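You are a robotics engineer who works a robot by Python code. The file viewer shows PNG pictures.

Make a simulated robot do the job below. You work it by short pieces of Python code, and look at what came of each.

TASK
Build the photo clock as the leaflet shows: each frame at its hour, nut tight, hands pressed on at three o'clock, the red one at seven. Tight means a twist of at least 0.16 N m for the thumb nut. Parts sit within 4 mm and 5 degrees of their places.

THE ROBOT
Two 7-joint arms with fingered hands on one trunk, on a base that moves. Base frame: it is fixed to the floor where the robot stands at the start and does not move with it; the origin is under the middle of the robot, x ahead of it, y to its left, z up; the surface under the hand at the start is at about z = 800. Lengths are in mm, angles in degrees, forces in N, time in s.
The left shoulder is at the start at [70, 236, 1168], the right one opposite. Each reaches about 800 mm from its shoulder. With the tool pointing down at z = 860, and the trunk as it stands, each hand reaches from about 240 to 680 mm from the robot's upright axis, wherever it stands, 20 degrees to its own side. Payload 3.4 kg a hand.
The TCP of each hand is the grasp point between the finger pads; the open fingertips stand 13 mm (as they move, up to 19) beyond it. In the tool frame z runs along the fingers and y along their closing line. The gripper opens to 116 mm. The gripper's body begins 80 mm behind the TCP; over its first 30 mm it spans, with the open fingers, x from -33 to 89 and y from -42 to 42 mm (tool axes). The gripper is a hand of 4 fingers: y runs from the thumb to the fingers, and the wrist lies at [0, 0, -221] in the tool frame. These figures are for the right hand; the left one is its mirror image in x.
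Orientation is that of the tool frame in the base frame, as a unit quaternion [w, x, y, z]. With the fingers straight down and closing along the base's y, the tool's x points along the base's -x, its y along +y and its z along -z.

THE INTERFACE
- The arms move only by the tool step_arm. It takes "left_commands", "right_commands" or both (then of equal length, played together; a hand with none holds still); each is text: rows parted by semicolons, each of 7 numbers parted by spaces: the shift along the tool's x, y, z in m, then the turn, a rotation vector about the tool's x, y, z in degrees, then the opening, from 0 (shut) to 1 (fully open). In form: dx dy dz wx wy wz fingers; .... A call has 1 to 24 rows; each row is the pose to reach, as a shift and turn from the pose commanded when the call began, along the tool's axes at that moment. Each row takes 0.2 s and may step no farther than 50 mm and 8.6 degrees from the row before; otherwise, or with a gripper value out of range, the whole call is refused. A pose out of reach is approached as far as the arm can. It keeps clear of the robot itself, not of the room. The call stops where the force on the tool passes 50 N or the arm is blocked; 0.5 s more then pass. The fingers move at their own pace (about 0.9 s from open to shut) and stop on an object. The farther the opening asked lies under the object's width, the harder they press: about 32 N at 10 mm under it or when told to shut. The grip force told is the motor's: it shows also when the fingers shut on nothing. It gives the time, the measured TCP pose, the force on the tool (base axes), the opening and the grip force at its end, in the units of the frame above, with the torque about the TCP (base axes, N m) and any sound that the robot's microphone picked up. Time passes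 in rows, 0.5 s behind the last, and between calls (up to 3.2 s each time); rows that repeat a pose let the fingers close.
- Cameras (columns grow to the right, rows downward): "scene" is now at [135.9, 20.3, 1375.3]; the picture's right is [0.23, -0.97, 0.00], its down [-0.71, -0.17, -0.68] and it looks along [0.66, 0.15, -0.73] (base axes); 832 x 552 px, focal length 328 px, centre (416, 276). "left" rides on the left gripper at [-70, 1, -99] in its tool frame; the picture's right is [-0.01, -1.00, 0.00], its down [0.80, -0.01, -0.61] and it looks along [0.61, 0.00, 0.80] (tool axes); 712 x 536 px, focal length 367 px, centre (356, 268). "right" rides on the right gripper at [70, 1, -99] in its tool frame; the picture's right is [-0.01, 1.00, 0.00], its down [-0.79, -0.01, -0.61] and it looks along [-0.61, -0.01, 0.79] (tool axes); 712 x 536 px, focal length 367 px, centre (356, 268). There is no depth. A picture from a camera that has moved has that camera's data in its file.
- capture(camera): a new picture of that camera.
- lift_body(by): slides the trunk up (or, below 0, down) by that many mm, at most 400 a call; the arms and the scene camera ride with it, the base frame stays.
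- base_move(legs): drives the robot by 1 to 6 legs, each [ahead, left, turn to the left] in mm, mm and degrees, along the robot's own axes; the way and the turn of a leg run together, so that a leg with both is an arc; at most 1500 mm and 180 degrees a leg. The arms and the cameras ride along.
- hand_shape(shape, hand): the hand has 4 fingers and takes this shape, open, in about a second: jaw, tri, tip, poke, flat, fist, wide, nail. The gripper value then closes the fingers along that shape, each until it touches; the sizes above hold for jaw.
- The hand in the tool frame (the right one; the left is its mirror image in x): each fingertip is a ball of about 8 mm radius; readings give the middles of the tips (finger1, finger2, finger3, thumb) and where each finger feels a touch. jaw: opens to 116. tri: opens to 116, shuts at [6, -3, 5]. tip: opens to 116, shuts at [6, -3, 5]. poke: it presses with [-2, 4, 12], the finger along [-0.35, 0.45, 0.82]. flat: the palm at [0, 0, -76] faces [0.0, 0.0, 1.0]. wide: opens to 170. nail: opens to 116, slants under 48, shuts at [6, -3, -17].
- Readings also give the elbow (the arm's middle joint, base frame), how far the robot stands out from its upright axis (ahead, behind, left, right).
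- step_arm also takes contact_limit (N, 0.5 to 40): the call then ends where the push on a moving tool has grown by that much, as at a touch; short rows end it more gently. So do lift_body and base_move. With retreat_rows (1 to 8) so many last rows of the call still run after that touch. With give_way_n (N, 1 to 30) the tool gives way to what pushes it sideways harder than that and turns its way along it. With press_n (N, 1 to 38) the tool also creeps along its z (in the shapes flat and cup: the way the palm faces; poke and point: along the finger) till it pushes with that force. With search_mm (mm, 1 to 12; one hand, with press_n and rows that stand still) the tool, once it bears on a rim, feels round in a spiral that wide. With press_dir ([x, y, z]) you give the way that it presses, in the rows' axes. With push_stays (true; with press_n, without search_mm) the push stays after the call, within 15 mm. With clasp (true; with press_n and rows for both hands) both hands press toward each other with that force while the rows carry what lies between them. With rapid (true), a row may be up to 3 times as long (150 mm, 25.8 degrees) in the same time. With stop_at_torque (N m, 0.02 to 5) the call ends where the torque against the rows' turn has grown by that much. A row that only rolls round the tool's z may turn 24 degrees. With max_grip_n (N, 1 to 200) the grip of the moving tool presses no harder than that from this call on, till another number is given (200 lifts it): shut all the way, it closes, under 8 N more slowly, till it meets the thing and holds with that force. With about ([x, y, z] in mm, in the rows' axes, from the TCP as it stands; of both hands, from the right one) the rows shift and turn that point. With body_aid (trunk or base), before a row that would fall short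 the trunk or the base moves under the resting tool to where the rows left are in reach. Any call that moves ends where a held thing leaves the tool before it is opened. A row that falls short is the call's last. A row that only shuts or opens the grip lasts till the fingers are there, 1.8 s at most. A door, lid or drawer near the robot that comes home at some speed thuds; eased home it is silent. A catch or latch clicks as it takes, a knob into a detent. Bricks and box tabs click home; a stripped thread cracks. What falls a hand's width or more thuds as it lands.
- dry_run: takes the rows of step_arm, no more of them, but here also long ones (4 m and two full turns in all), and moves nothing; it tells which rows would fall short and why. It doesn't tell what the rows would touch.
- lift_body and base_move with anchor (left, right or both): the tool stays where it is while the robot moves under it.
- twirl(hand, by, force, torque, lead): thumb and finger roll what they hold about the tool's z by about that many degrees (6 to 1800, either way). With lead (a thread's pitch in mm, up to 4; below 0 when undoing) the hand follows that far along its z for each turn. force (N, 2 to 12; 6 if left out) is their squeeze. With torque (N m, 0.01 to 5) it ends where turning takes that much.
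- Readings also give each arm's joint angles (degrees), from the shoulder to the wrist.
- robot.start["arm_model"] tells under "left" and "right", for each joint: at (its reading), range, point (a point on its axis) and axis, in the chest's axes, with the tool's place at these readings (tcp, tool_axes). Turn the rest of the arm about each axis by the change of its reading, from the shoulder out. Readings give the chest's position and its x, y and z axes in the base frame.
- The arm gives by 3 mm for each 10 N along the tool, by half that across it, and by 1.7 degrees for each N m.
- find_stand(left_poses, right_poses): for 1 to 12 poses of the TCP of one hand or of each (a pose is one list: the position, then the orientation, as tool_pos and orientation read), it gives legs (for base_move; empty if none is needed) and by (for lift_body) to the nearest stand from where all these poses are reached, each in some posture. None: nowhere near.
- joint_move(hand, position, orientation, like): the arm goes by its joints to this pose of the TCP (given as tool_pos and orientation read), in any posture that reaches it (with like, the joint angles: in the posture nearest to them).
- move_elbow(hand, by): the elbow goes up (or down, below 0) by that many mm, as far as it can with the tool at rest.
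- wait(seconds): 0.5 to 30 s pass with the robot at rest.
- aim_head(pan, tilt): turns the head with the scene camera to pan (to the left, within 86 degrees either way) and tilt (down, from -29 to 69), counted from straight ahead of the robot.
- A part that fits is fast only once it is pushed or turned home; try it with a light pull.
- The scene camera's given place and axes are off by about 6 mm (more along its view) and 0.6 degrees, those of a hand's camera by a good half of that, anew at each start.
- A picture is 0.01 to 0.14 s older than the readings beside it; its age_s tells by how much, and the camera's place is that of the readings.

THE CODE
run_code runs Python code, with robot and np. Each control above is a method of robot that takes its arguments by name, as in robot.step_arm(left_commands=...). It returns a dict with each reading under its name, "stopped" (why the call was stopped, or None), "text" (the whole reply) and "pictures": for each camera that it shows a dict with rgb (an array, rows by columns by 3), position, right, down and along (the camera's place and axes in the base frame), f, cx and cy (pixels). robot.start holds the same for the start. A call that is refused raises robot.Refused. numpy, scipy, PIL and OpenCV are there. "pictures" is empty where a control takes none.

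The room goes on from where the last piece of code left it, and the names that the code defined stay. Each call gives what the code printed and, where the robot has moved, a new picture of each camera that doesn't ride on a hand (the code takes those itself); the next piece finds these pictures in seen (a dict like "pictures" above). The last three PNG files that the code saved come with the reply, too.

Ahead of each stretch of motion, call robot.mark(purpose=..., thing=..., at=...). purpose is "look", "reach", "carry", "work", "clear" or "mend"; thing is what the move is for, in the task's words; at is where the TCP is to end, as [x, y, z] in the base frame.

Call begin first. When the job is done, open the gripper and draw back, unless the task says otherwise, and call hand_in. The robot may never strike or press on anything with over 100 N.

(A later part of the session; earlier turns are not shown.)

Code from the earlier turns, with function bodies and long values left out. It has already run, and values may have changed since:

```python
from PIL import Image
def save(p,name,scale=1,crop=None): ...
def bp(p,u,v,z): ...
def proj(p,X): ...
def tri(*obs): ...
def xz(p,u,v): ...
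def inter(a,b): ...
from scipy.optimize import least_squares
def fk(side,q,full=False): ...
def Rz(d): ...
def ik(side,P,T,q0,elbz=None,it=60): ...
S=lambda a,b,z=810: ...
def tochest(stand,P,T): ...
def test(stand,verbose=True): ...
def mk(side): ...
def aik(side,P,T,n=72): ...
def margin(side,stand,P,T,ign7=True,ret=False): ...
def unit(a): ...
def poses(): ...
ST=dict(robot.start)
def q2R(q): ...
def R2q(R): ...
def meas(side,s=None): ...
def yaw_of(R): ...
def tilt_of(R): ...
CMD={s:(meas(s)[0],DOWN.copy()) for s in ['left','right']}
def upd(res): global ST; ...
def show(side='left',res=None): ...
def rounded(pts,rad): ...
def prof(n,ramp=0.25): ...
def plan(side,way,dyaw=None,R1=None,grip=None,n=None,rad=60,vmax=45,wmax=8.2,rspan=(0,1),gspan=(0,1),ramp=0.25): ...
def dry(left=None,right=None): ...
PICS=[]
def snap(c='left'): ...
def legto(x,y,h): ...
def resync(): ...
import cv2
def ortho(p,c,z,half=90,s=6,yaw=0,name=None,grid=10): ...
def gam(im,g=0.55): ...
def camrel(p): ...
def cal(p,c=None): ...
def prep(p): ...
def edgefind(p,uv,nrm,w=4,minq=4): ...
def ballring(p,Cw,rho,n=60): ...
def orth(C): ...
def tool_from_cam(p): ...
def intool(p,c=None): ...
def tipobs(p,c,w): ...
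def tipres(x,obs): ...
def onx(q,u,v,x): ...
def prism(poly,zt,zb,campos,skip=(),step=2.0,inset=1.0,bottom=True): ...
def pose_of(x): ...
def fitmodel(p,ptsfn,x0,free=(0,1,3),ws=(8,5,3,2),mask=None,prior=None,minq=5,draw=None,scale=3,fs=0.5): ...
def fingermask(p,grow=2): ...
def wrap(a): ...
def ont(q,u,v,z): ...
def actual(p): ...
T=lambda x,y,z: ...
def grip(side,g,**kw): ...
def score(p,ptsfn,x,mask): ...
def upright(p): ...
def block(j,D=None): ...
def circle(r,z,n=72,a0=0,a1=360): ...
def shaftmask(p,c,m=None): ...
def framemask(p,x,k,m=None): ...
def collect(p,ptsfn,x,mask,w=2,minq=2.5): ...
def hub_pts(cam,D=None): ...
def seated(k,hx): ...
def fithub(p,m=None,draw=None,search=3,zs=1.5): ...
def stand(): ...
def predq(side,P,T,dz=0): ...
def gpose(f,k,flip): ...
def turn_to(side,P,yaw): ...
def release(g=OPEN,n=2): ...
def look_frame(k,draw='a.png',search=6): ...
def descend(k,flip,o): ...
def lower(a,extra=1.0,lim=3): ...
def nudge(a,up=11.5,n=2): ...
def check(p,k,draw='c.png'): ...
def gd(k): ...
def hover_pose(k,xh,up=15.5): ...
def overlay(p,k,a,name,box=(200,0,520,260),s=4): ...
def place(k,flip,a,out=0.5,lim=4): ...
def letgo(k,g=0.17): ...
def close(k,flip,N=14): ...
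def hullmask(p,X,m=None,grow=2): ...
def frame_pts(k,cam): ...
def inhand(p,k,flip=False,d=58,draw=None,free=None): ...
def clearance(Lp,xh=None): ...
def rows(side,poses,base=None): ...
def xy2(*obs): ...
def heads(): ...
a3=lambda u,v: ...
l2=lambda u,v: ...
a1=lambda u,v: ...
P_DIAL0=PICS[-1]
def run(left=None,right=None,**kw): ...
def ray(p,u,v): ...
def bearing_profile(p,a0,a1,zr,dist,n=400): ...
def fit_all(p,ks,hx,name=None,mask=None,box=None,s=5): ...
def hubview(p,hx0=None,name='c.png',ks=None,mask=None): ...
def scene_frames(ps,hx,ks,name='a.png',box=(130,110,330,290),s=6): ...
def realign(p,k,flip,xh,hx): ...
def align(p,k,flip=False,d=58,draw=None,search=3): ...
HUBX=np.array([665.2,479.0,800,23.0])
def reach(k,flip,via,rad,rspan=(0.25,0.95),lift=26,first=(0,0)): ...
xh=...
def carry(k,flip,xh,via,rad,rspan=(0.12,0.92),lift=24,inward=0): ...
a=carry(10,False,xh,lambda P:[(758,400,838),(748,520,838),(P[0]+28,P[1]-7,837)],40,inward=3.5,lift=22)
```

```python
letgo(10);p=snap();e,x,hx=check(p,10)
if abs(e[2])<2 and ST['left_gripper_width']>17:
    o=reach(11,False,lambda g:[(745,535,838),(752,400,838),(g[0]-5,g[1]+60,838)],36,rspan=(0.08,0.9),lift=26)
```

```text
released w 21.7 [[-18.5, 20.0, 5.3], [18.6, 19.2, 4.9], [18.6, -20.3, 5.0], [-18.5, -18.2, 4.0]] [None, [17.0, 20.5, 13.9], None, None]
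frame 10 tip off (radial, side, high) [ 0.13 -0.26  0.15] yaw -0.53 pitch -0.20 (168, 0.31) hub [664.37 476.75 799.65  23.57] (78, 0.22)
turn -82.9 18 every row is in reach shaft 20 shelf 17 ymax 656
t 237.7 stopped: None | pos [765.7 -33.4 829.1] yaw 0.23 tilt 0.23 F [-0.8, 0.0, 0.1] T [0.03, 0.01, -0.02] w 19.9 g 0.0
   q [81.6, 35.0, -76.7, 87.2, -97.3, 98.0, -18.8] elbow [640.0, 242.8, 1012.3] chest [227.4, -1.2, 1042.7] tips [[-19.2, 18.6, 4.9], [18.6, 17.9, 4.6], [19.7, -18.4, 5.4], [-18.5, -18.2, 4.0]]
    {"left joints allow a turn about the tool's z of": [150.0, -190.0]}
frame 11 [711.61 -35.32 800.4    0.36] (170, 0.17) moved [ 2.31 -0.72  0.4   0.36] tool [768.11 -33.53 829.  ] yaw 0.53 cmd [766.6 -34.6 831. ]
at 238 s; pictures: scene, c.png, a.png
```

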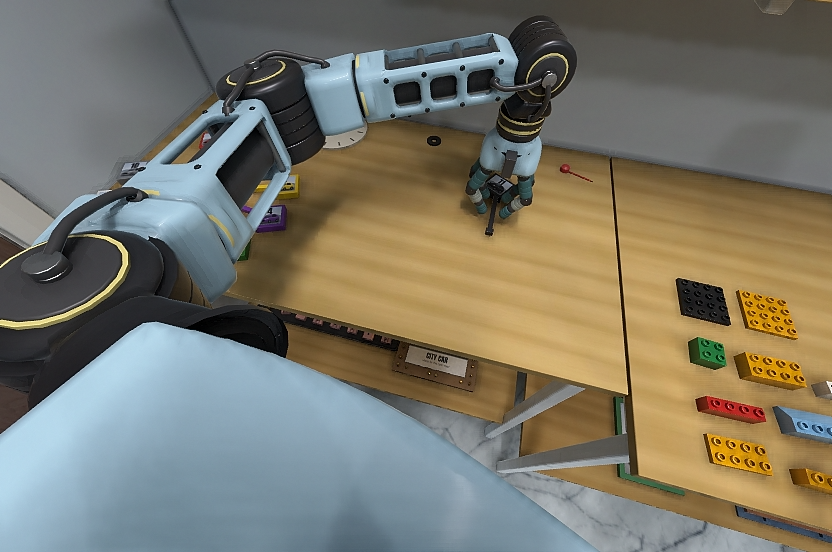

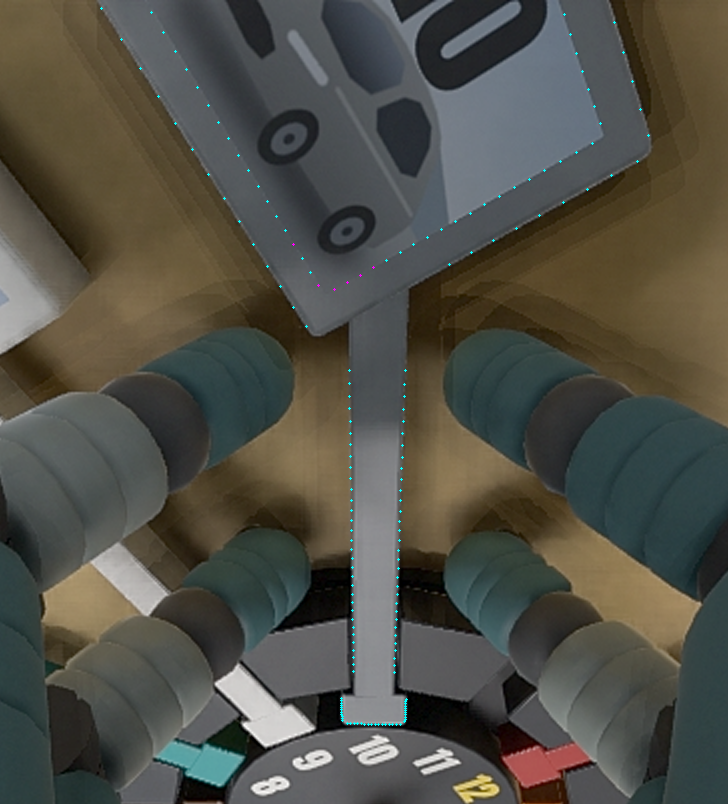

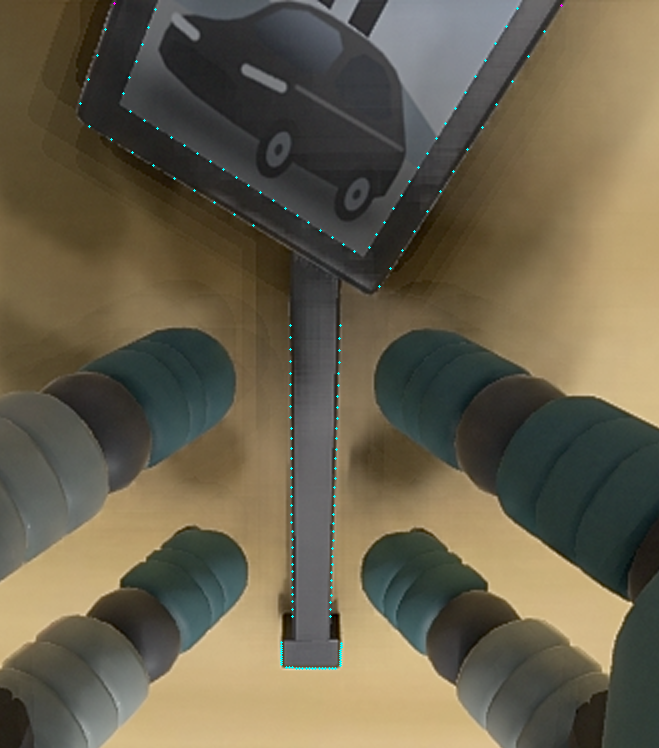

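```python
ok=descend(11,False,o);print(ok);show()
if ok:
    xh,good=close(11,False);print(good)
```

```text
frame 11 [712.01 -35.21 800.03   0.21] (172, 0.19) moved [ 0.4   0.11 -0.37 -0.15] tool [769.29 -34.17 814.78] yaw 0.38 cmd [767.4  -36.03 816.4 ]
  grasp off (along, side, up) [-0.01  0.82  0.75] yaw 0.17020058063332044
True
t 239.0 stopped: None | pos [767.7 -32.2 814.9] yaw 0.23 tilt 0.26 F [-0.5, -0.3, -1.1] T [-0.01, -0.01, 0.01] w 19.9 g 0.0
   q [80.3, 34.8, -77.4, 86.9, -98.3, 96.5, -19.1] elbow [640.3, 245.7, 1006.7] chest [227.4, -1.2, 1042.7] tips [[-19.2, 18.6, 4.9], [18.6, 17.9, 4.6], [19.7, -18.4, 5.4], [-18.5, -18.2, 4.0]]
    {"left joints allow a turn about the tool's z of": [150.0, -190.0]}
held [-56.87  -1.6  -13.73   1.45  -0.41   0.33] (140, 0.17) w 5.0 touch [[-18.9, 4.2, 4.2], [18.4, 2.9, 4.0], [18.7, -4.5, 3.5], [-18.8, -4.4, 4.2]]
True
at 240 s; pictures: scene
```

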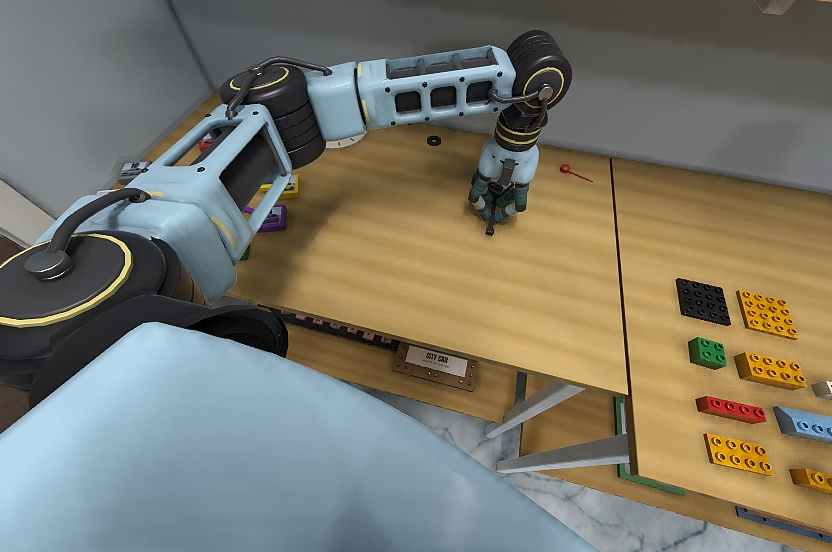

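```python
HUBX=np.array([664.6,477.6,800,23.1])
a=carry(11,False,xh,lambda P:[(758,400,838),(750,505,838)],40,inward=2.0,lift=22)
```

```text
turn 51.8 17 every row is in reach shaft 27 shelf 15 ymax 643
t 244.8 stopped: None | pos [717.1 553.  829.3] yaw 51.44 tilt 0.26 F [0.6, -1.5, -0.2] T [0.0, 0.02, 0.04] w 4.5 g 13.6
   q [72.6, 105.3, -77.1, 74.2, -84.6, 87.5, -49.3] elbow [420.9, 465.5, 1062.8] chest [226.3, 2.2, 1042.0] tips [[-19.9, 9.7, 4.1], [19.1, 9.3, 3.9], [19.2, -9.9, 3.9], [-18.7, -8.8, 3.9]]
    {'left_touch': [[-19.3, 4.0, 4.0], [18.0, 2.6, 4.1], [19.3, -4.9, 4.1], [-18.9, -3.7, 3.8]], "left joints allow a turn about the tool's z of": [120.0, -220.0]}
held [-56.78  -0.77 -13.5    1.03   0.03   1.  ] (130, 0.28) hub [664.27 476.21 800.9   22.95] (free yaw 22.52) (40, 0.14) 
  off: radial 2.47 side 3.03 high 14.05 yaw -0.36 pitch -0.01 tool [719.01 553.42 828.48] dP [  0.74  -3.65 -14.05]
at 245 s; pictures: scene, e.png
```

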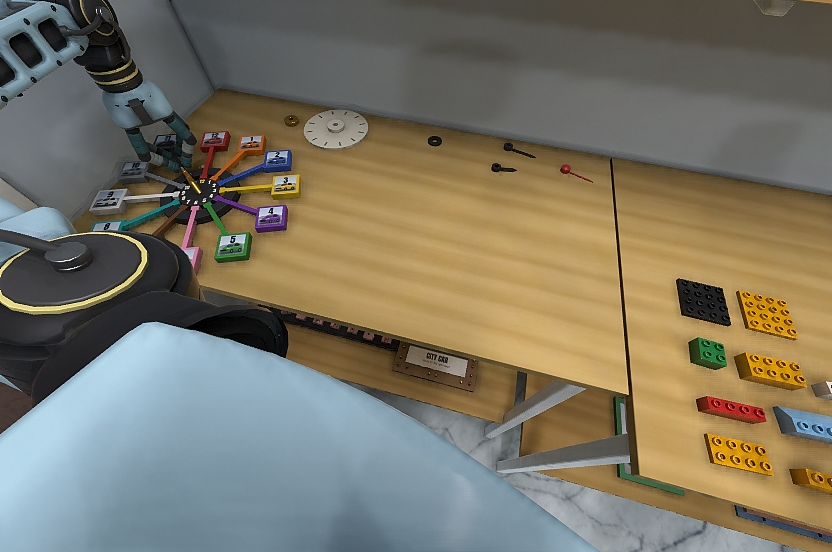

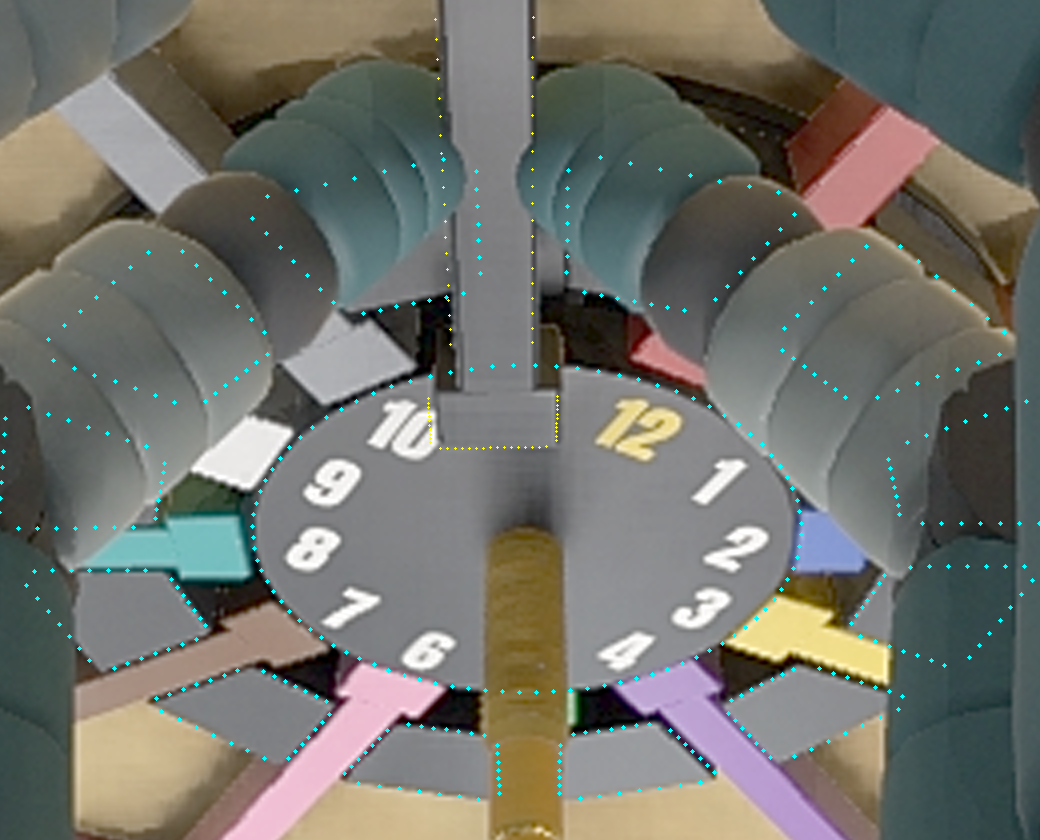

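```python
p=PICS[-1];xh2=np.array([-56.8,-1.5,-13.4,1.4,0,0.3]);a=realign(p,11,False,xh2,a['hx']);overlay(p,11,a,'d.png',(300,250,420,380),8)
b=place(11,False,a,out=0.6)
```

```text
off: radial 2.44 side 2.46 high 14.16 yaw 0.01 dP [  0.5   -3.43 -14.16]
t 246.8 stopped: None | pos [718.4 549.7 813.8] yaw 51.44 tilt 0.11 F [0.8, 1.0, 3.6] T [0.01, 0.03, -0.02] w 4.9 g 14.2
   q [71.6, 105.1, -79.1, 74.8, -83.7, 84.7, -48.7] elbow [426.7, 468.9, 1061.6] chest [225.8, 2.0, 1042.1] tips [[-18.7, 9.6, 3.1], [19.1, 9.3, 3.9], [19.2, -9.9, 3.9], [-18.7, -8.8, 3.9]]
    {'left_touch': [[-18.5, 3.7, 3.9], [17.9, 4.2, 4.8], [19.1, -4.8, 4.5], [-19.4, -4.7, 4.5]], "left joints allow a turn about the tool's z of": [120.0, -220.0]}
held [-56.69  -1.17 -13.42   1.1   -0.05   0.21] (134, 0.4) hub [663.51 477.28 799.53  23.17] (free yaw 23.40) (45, 0.2) 
  off: radial -0.35 side -0.85 high -0.35 yaw -0.57 pitch 0.17 tool [719.21 550.11 812.66] dP [-0.77  1.02  0.35]
at 247 s; pictures: scene, d.png, e.png
```

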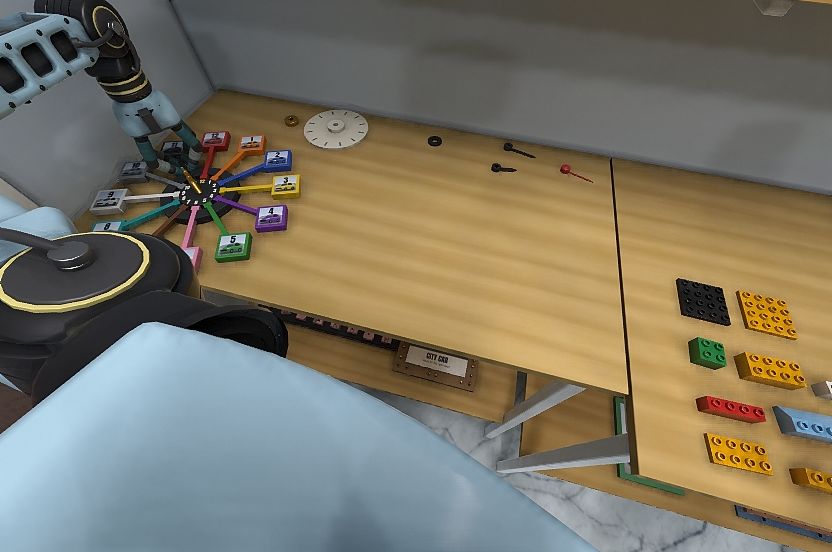

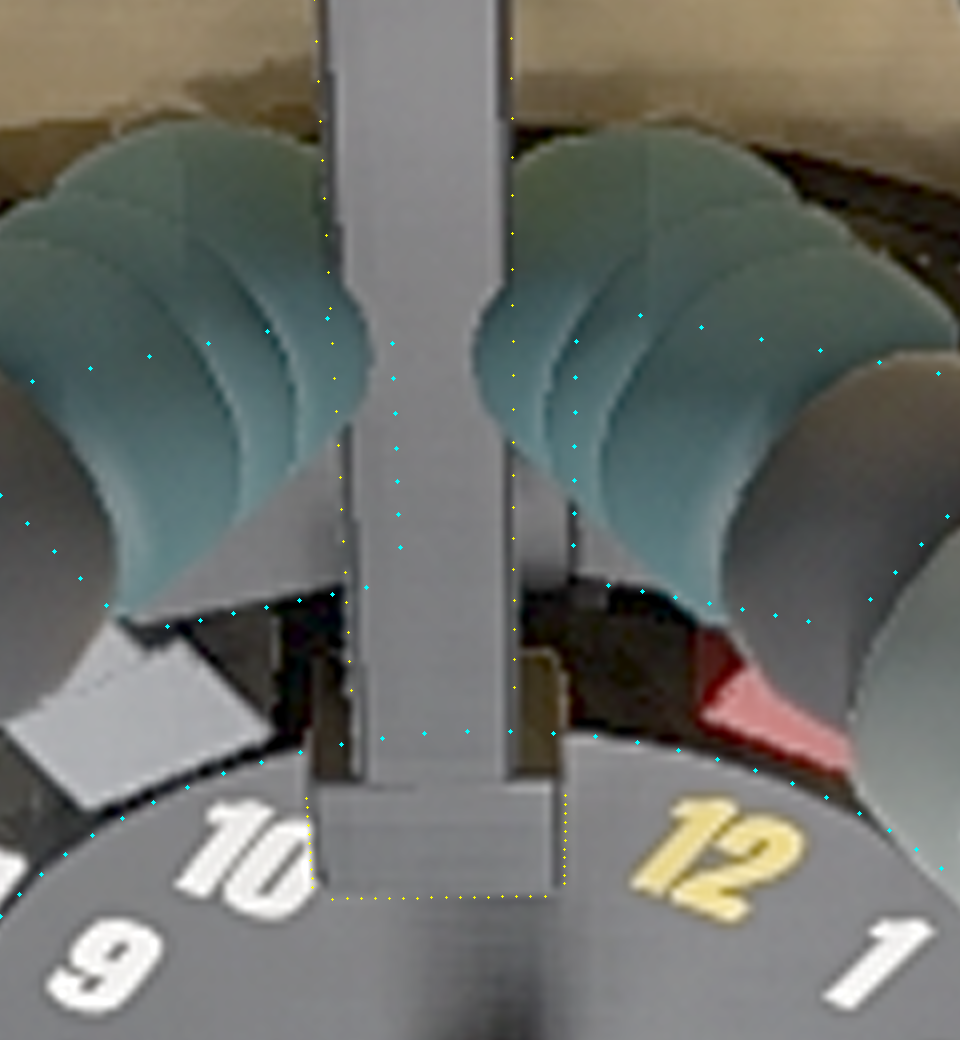

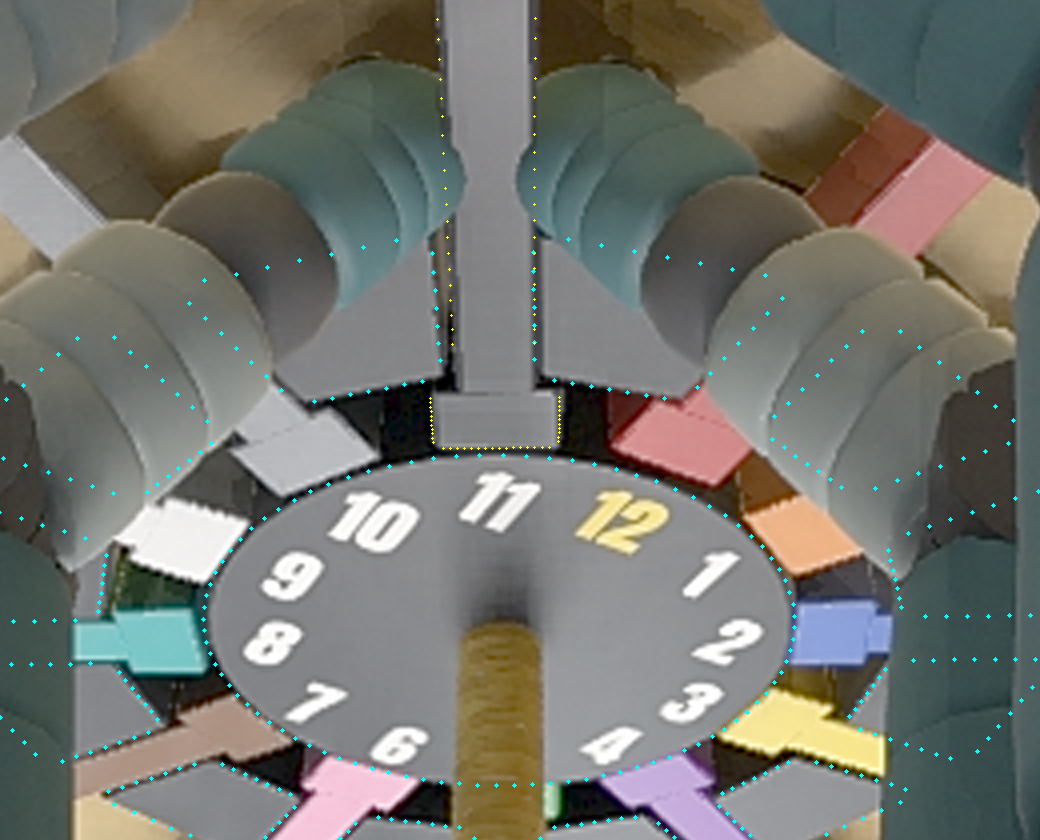

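```python
letgo(11);p=snap();e,x,hx=check(p,11,draw=None)
im=PICS[1]['rgb'];Image.fromarray(cv2.resize(im[285:470,30:405],None,fx=4,fy=4,interpolation=cv2.INTER_CUBIC)).save('a.png')
Image.fromarray(cv2.resize(gam(P_DIAL0['rgb'],.7)[0:360,380:712],None,fx=3,fy=3,interpolation=cv2.INTER_CUBIC)).save('b.png')
im=PICS[58]['rgb'];Image.fromarray(cv2.resize(im[0:200,510:832],None,fx=4,fy=4,interpolation=cv2.INTER_CUBIC)).save('c.png')
```

```text
released w 16.6 [[-18.9, 12.4, 3.3], [19.5, 12.8, 3.3], [18.7, -12.4, 2.8], [-18.5, -12.3, 3.4]] [None, None, None, [-18.1, -12.9, 12.3]]
frame 11 tip off (radial, side, high) [-1.9   1.05 -0.17] yaw -2.68 pitch -0.07 (127, 0.32) hub [662.05 477.83 800.99  23.8 ] (72, 0.17)
at 248 s; pictures: scene, a.png, b.png, c.png
```

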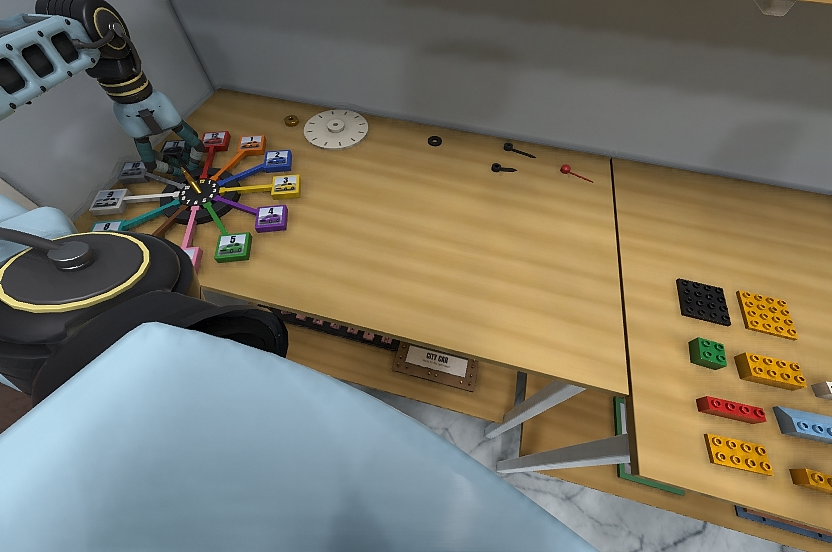

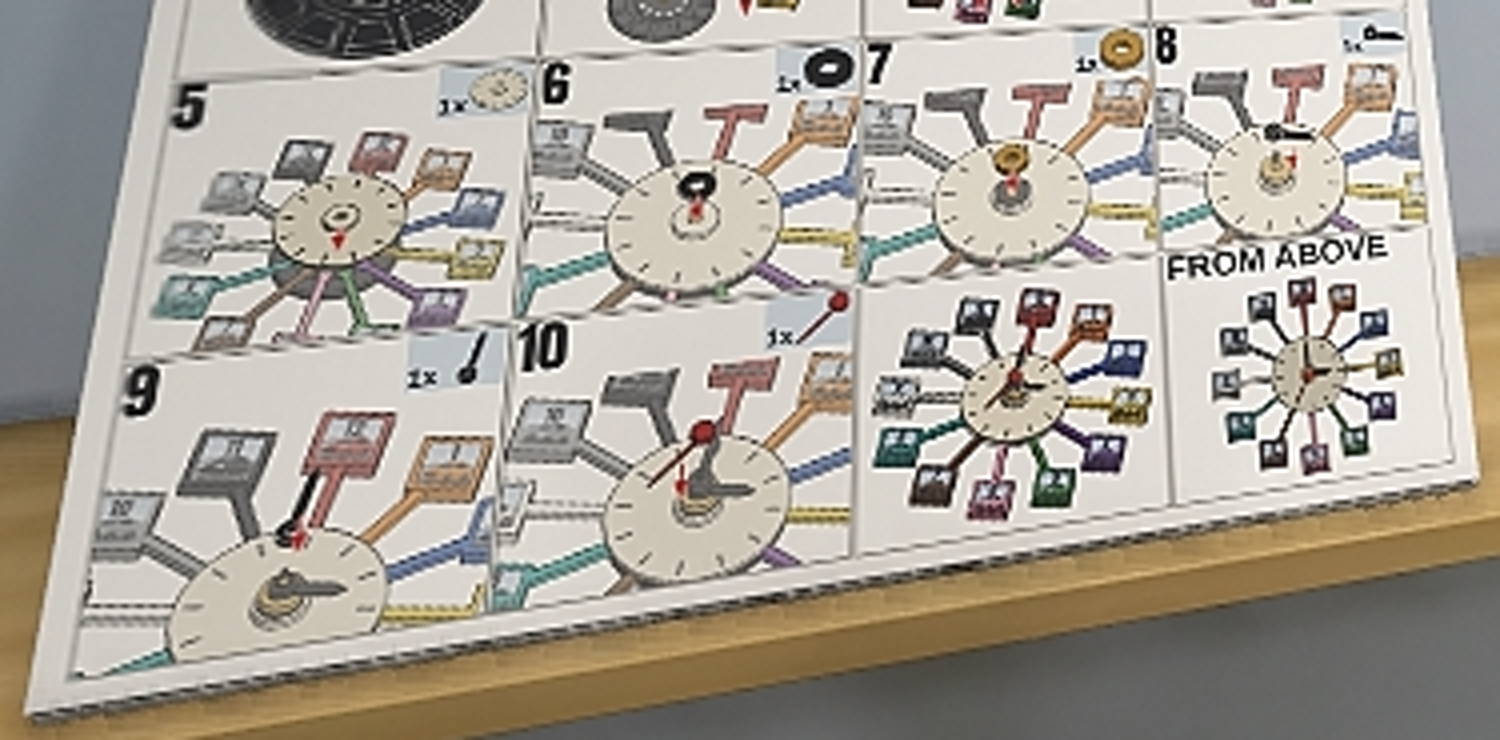

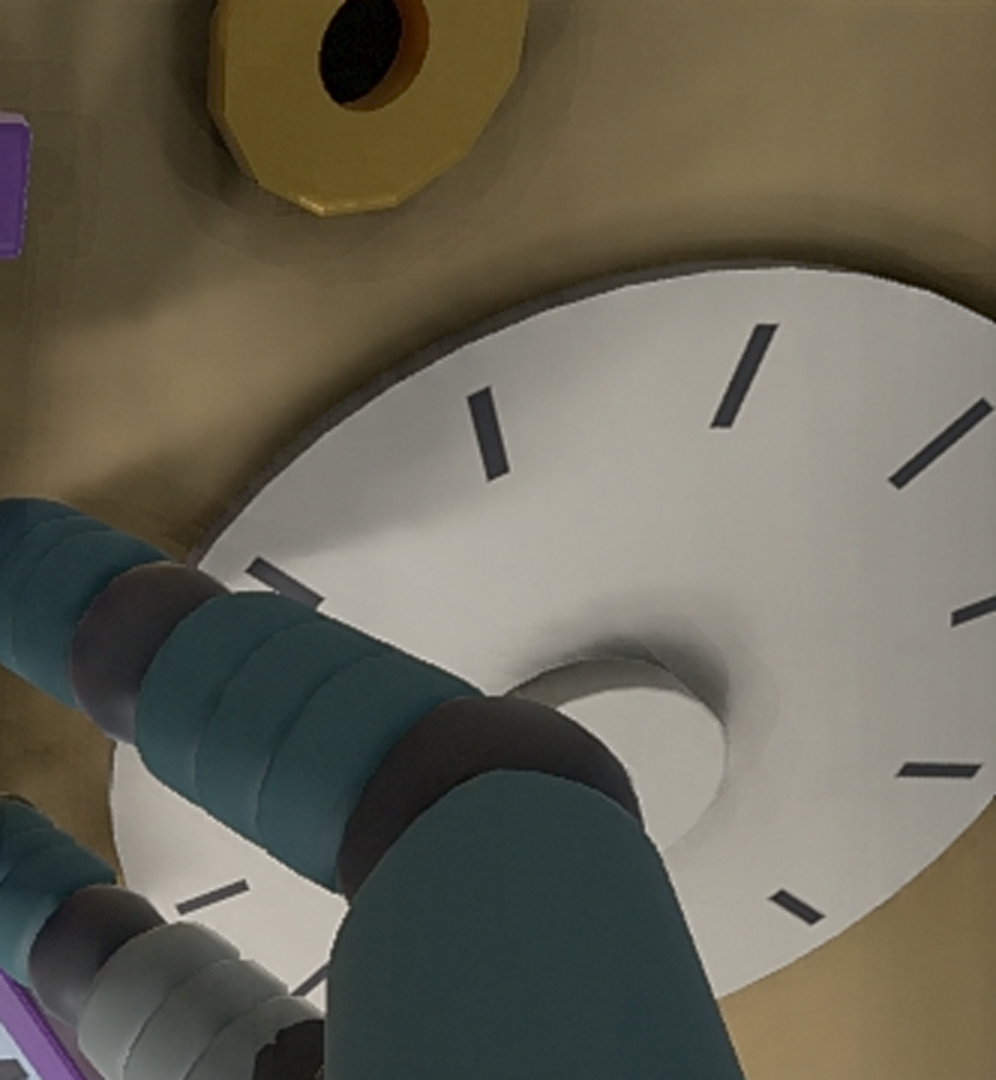

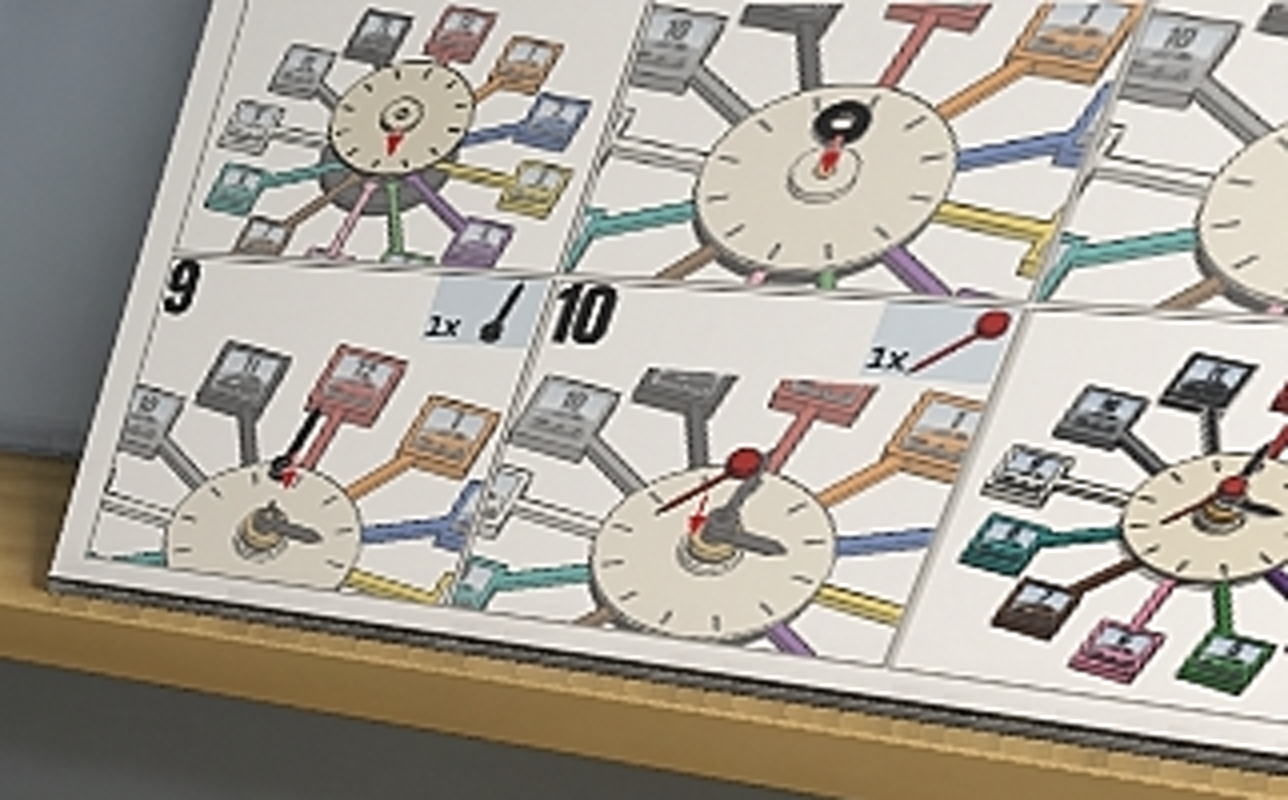

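```python
P0,R0=CMD['left']
run([(P0+[0,0,2.2],R0,0.17)]);show();p=snap();HUBX=np.array([663.8,477.2,800,23.1]);e,x,hx=check(p,11,draw='c.png');save(p,'a.png',1.5)
```

```text
t 249.4 stopped: None | pos [718.4 549.  814.5] yaw 51.44 tilt 0.16 F [0.3, -0.8, 2.2] T [-0.03, -0.03, 0.02] w 20.2 g 0.1
   q [71.6, 105.1, -78.9, 74.9, -83.7, 84.9, -48.5] elbow [426.7, 468.9, 1061.6] chest [226.0, 1.9, 1042.0] tips [[-18.8, 17.6, 4.7], [19.6, 19.5, 4.8], [18.9, -20.6, 6.0], [-18.6, -20.8, 6.2]]
    {'left_touch': [None, None, [18.3, -22.8, 15.3], [-18.2, -23.1, 14.1]], "left joints allow a turn about the tool's z of": [120.0, -220.0]}
frame 11 tip off (radial, side, high) [-0.41  0.73  0.87] yaw -2.53 pitch 0.65 (164, 0.5) hub [663.41 477.29 800.04  23.56] (55, 0.27)
at 249 s; pictures: scene, c.png, a.png
```

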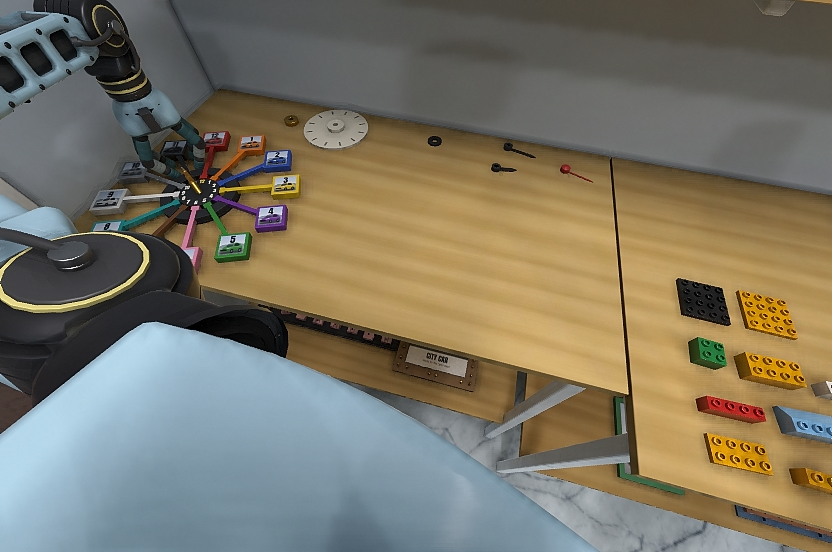

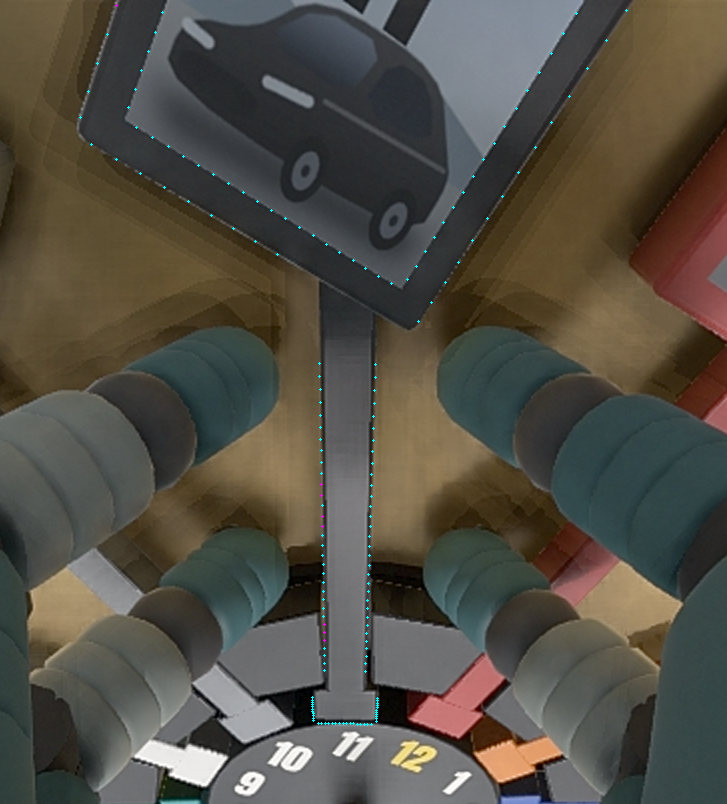

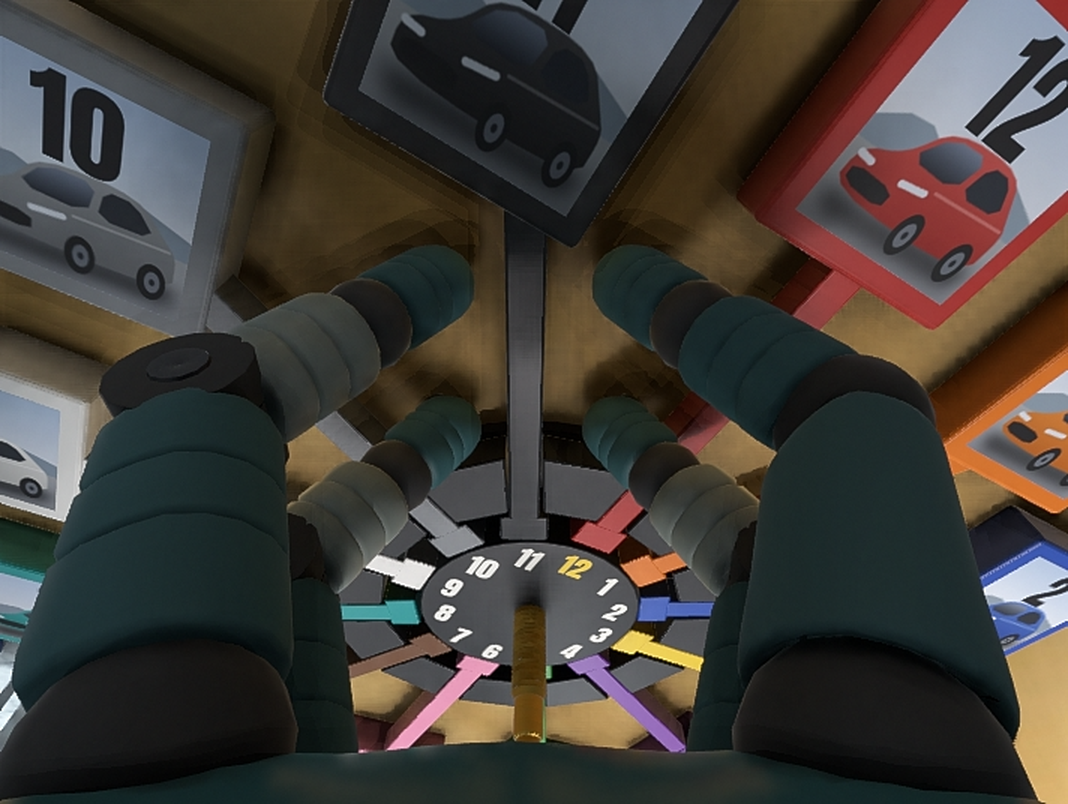

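```python
p=PICS[-1];pc=cal(p);fm=fingermask(p);P,R=actual(p);print(P,yaw_of(R))
res_={}
for k in (10,11,12,1,9):
    s0=seated(k,hx);fn=lambda c:frame_pts(k,c)
    def fh(c):
        X,T=frame_pts(k,c);m=(X[:,0]>84)&(X[:,2]>12);return X[m],T[m]
    sc,i,j,b=max((score(pc,fh,[s0[0]+i,s0[1]+j,800,s0[3]+b],fm),i,j,b) for i in np.arange(-6,6.1,1) for j in np.arange(-6,6.1,1) for b in (-2,-1,0,1))
    x,inf=fitmodel(pc,fh,[s0[0]+i,s0[1]+j,800,s0[3]+b],free=(0,1,3),ws=(3,2,2),mask=fm)
    c=x[:2]+unit(x[3])*116-hx[:2];print(k,inf,'r %.1f'%np.linalg.norm(c),'ang %.2f'%wrap(np.degrees(np.arctan2(c[1],c[0]))+30*k),'yaw %.2f'%wrap(x[3]+30*k))
print('tool side',Rz(-53.05)@(P-hx[:3]))
```

```text
[719.68 549.84 814.09] 51.53244040819636
10 (73, 0.15) r 151.3 ang 22.46 yaw 22.83
11 (60, 0.42) r 147.9 ang 22.75 yaw 21.51
12 (73, 0.21) r 147.7 ang 23.84 yaw 23.62
1 (41, 0.22) r 150.3 ang 24.10 yaw 22.89
9 (19, 0.32) r 154.9 ang 22.41 yaw 24.26
tool side [91.81 -1.36 14.05]
at 249 s; pictures: none, as the robot has not moved
```

```python
ims=[ortho(cal(PICS[i]),(915,370),804,half=120,s=3) for i in (65,66,57,62)]+[ortho(cal(PICS[i]),(915,370),804,half=120,s=3) for i in (81,58)]
Image.fromarray(gam(np.vstack([np.hstack(ims[:3]),np.hstack(ims[3:])]),.7)).resize((1620,1080)).save('a.png')
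```

```text
at 249 s; pictures: a.png
```

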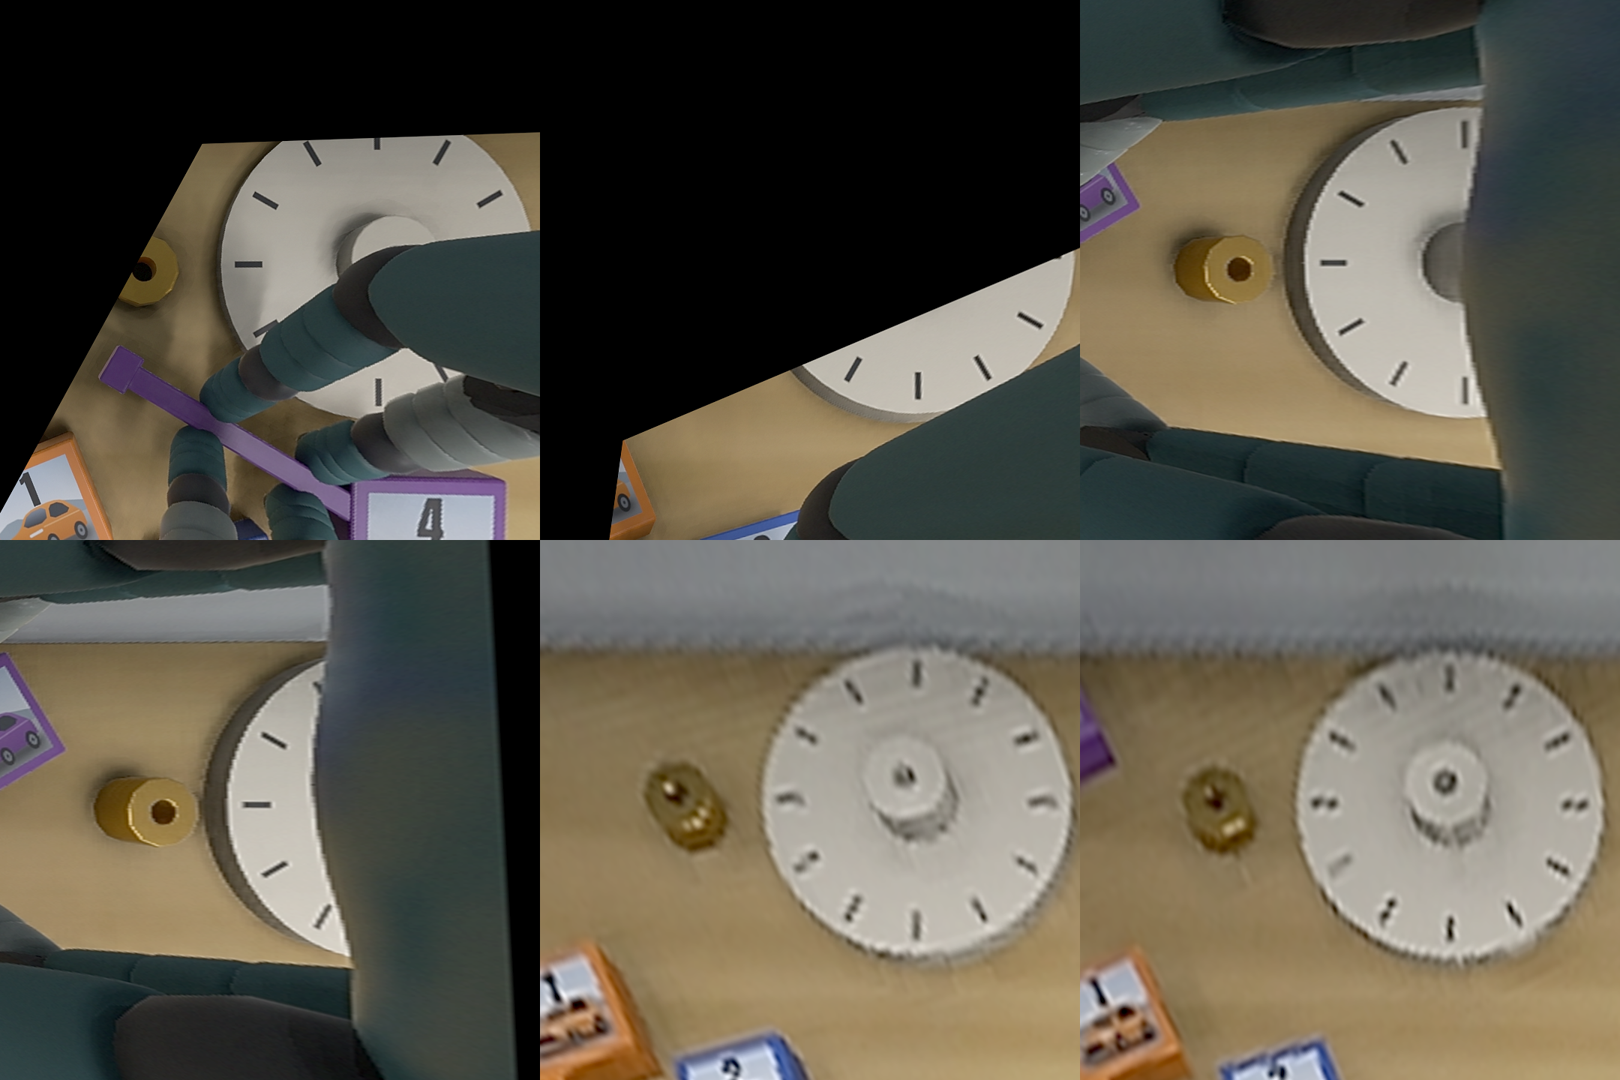

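```python
def ring(r,z,cam,n=60,near=None):
    X,T=circle(r,z,n)
    if near is not None:
        d=cam[:2]-X[:,:2];c=(X[:,:2]*d).sum(1)/r/np.linalg.norm(d,axis=1);m=c>near if near>=0 else c<near;return X[m],T[m]
    return X,T
def cat(*a): return np.vstack([x[0] for x in a]),np.vstack([x[1] for x in a])
def ngon(R,z,n=12,k=4):
    X=[];T=[]
    for j in range(n):
        a,b=[R*np.array([np.cos(t),np.sin(t)]) for t in (2*np.pi*j/n,2*np.pi*(j+1)/n)];t=(b-a)/np.linalg.norm(b-a)
        for s in np.linspace(.2,.8,k): X.append([*(a+(b-a)*s),z]);T.append([*t,0])
    return np.array(X),np.array(T)
def nearpart(XT,cam,near=0.3):
    X,T=XT;n=np.c_[T[:,1],-T[:,0]];d=cam[:2]-X[:,:2];m=(n*d).sum(1)/np.linalg.norm(d,axis=1)>near;return X[m],T[m]
def fitshape(pics,model,D0,free,x0,masks,iters=(5,3,2,2),off=1.5,draw=None,half=45,yawfree=False):
    D=dict(D0);xs=[np.array(x0,float) for _ in pics]
    for w in iters:
        data=[]
        for p,x,m in zip(pics,xs,masks):
            t,R=pose_of(x);cam=R.T@(p['position']-t);Dk=dict(D)
            sel=model(cam,Dk,None);ok,e,n,wt=collect(p,lambda c:model(cam,Dk,None)[:2],x,m,w,3);data.append((cam,sel[2],ok,e,n,wt))
        def f(y):
            Dk=dict(D,**dict(zip(free,y[:len(free)])));r=[];o=y[len(free)+1:].reshape(-1,3)
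            for p,x,oi,(cam,sel,ok,e,n,wt) in zip(pics,xs,o,data):
                t,R=pose_of([*oi,y[len(free)] if yawfree else x0[3]]);X=model(cam,Dk,sel)[0]
                r.append(((proj(p,X[ok]@R.T+t)-e[ok])*n[ok]).sum(1)*wt[ok])
            r.append(((o-np.r_[o[:,:2].mean(0),800])/[off,off,1.0]).ravel());r.append([(y[len(free)]-x0[3])*.01]);return np.concatenate(r)
        s=least_squares(f,np.r_[[D[k] for k in free],xs[0][3],np.concatenate([x[:3] for x in xs])],loss='cauchy',f_scale=max(.5,w/4))
        D.update(zip(free,s.x[:len(free)]));xs=[np.r_[o,s.x[len(free)] if yawfree else x0[3]] for o in s.x[len(free)+1:].reshape(-1,3)]
    if draw:
        ims=[]
        for p,x,d in zip(pics,xs,data):
            t,R=pose_of(x);uv=proj(p,model(d[0],D,d[1])[0]@R.T+t);c=proj(p,x[None,:3]+[0,0,6])[0];h=max(10,half*p['f']/np.linalg.norm(p['position']-t));sc=250/h
            M=np.array([[sc,0,250-sc*(c[0]-.5)],[0,sc,250-sc*(c[1]-.5)]]);im=cv2.warpAffine(gam(p['rgb'],.65),M,(500,500),flags=cv2.INTER_CUBIC)
            for (u,v),o in zip((uv-c)*sc+250,d[2]):
                if abs(u)<3000 and abs(v)<3000: cv2.circle(im,(int(u),int(v)),1,(0,255,255) if o else (255,0,255),-1)
            ims.append(im)
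        while len(ims)%3: ims.append(0*ims[0])
        Image.fromarray(np.vstack([np.hstack(ims[i:i+3]) for i in range(0,len(ims),3)])).save(draw)
    print({k:round(float(v),2) for k,v in D.items()},[x.round(1).tolist() for x in xs],[int(d[2].sum()) for d in data],round(float(np.median(abs(s.fun))),2));return D,xs
def nearsel(XT,cam,near=0.3):
    X,T=XT;n=np.c_[T[:,1],-T[:,0]];d=cam[:2]-X[:,:2];return (n*d).sum(1)/np.linalg.norm(d,axis=1)>near
def build(parts,cam,sel):
    if sel is None: sel=[np.ones(len(XT[0]),bool) if nr is None else (nearsel(XT,cam,nr) if nr>=0 else ~nearsel(XT,cam,nr)) for XT,nr in parts]
    return np.vstack([XT[0][s] for (XT,_),s in zip(parts,sel)]),np.vstack([XT[1][s] for (XT,_),s in zip(parts,sel)]),sel
def dial_model(cam,D,sel=None): return build([(circle(D['R'],D['t'],120),None),(circle(D['R'],0,120),.5),(circle(D['rb'],D['h'],48),None),(circle(D['rb'],D['t'],48),.4),(circle(D['rh'],D['h'],24),None)],cam,sel)
def nut_model(cam,D,sel=None): return build([(ngon(D['R'],D['h']),None),(ngon(D['R'],0),.4),(circle(D['rh'],D['h'],24),None)],cam,sel)
ids=(65,66,57,62,81,58);pics=[];masks=[]
for i in ids:
    prep(PICS[i]);pics.append(cal(PICS[i]));masks.append(fingermask(PICS[i],4) if PICS[i]['cam']=='left' else np.zeros(PICS[i]['rgb'].shape[:2],bool))
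DD,xs=fitshape(pics,dial_model,dict(R=68.5,t=5,rb=18,h=15,rh=5.5),['R','t','rb','h'],[917,323,800,0],masks,draw='a.png',half=85)
ids=(65,57,62,63,64,81);pics=[];masks=[]
for i in ids:
    prep(PICS[i]);pics.append(cal(PICS[i]));masks.append(fingermask(PICS[i],4) if PICS[i]['cam']=='left' else np.zeros(PICS[i]['rgb'].shape[:2],bool))
DN,xn=fitshape(pics,nut_model,dict(R=15,h=12,rh=5.2),['R','h','rh'],[912.5,429,800,0],masks,draw='b.png',half=30,yawfree=True)
```

```text
{'R': 67.66, 't': 4.75, 'rb': 17.67, 'h': 12.13, 'rh': 5.5} [[916.7, 325.4, 802.4, 0.0], [914.8, 327.6, 803.8, 0.0], [918.2, 325.1, 800.5, 0.0], [917.7, 324.8, 800.8, 0.0], [917.8, 321.8, 800.1, 0.0], [917.1, 325.5, 799.4, 0.0]] [73, 28, 91, 66, 246, 244] 0.18
{'R': 15.06, 'h': 8.37, 'rh': 5.26} [[914.2, 426.9, 800.0, -6.0], [915.3, 427.1, 799.9, -6.0], [914.7, 426.8, 800.2, -6.0], [909.3, 434.6, 805.4, -6.0], [919.2, 468.2, 822.7, -6.0], [915.1, 424.0, 800.1, -6.0]] [52, 88, 87, 41, 55, 90] 0.28
at 249 s; pictures: a.png, b.png
```

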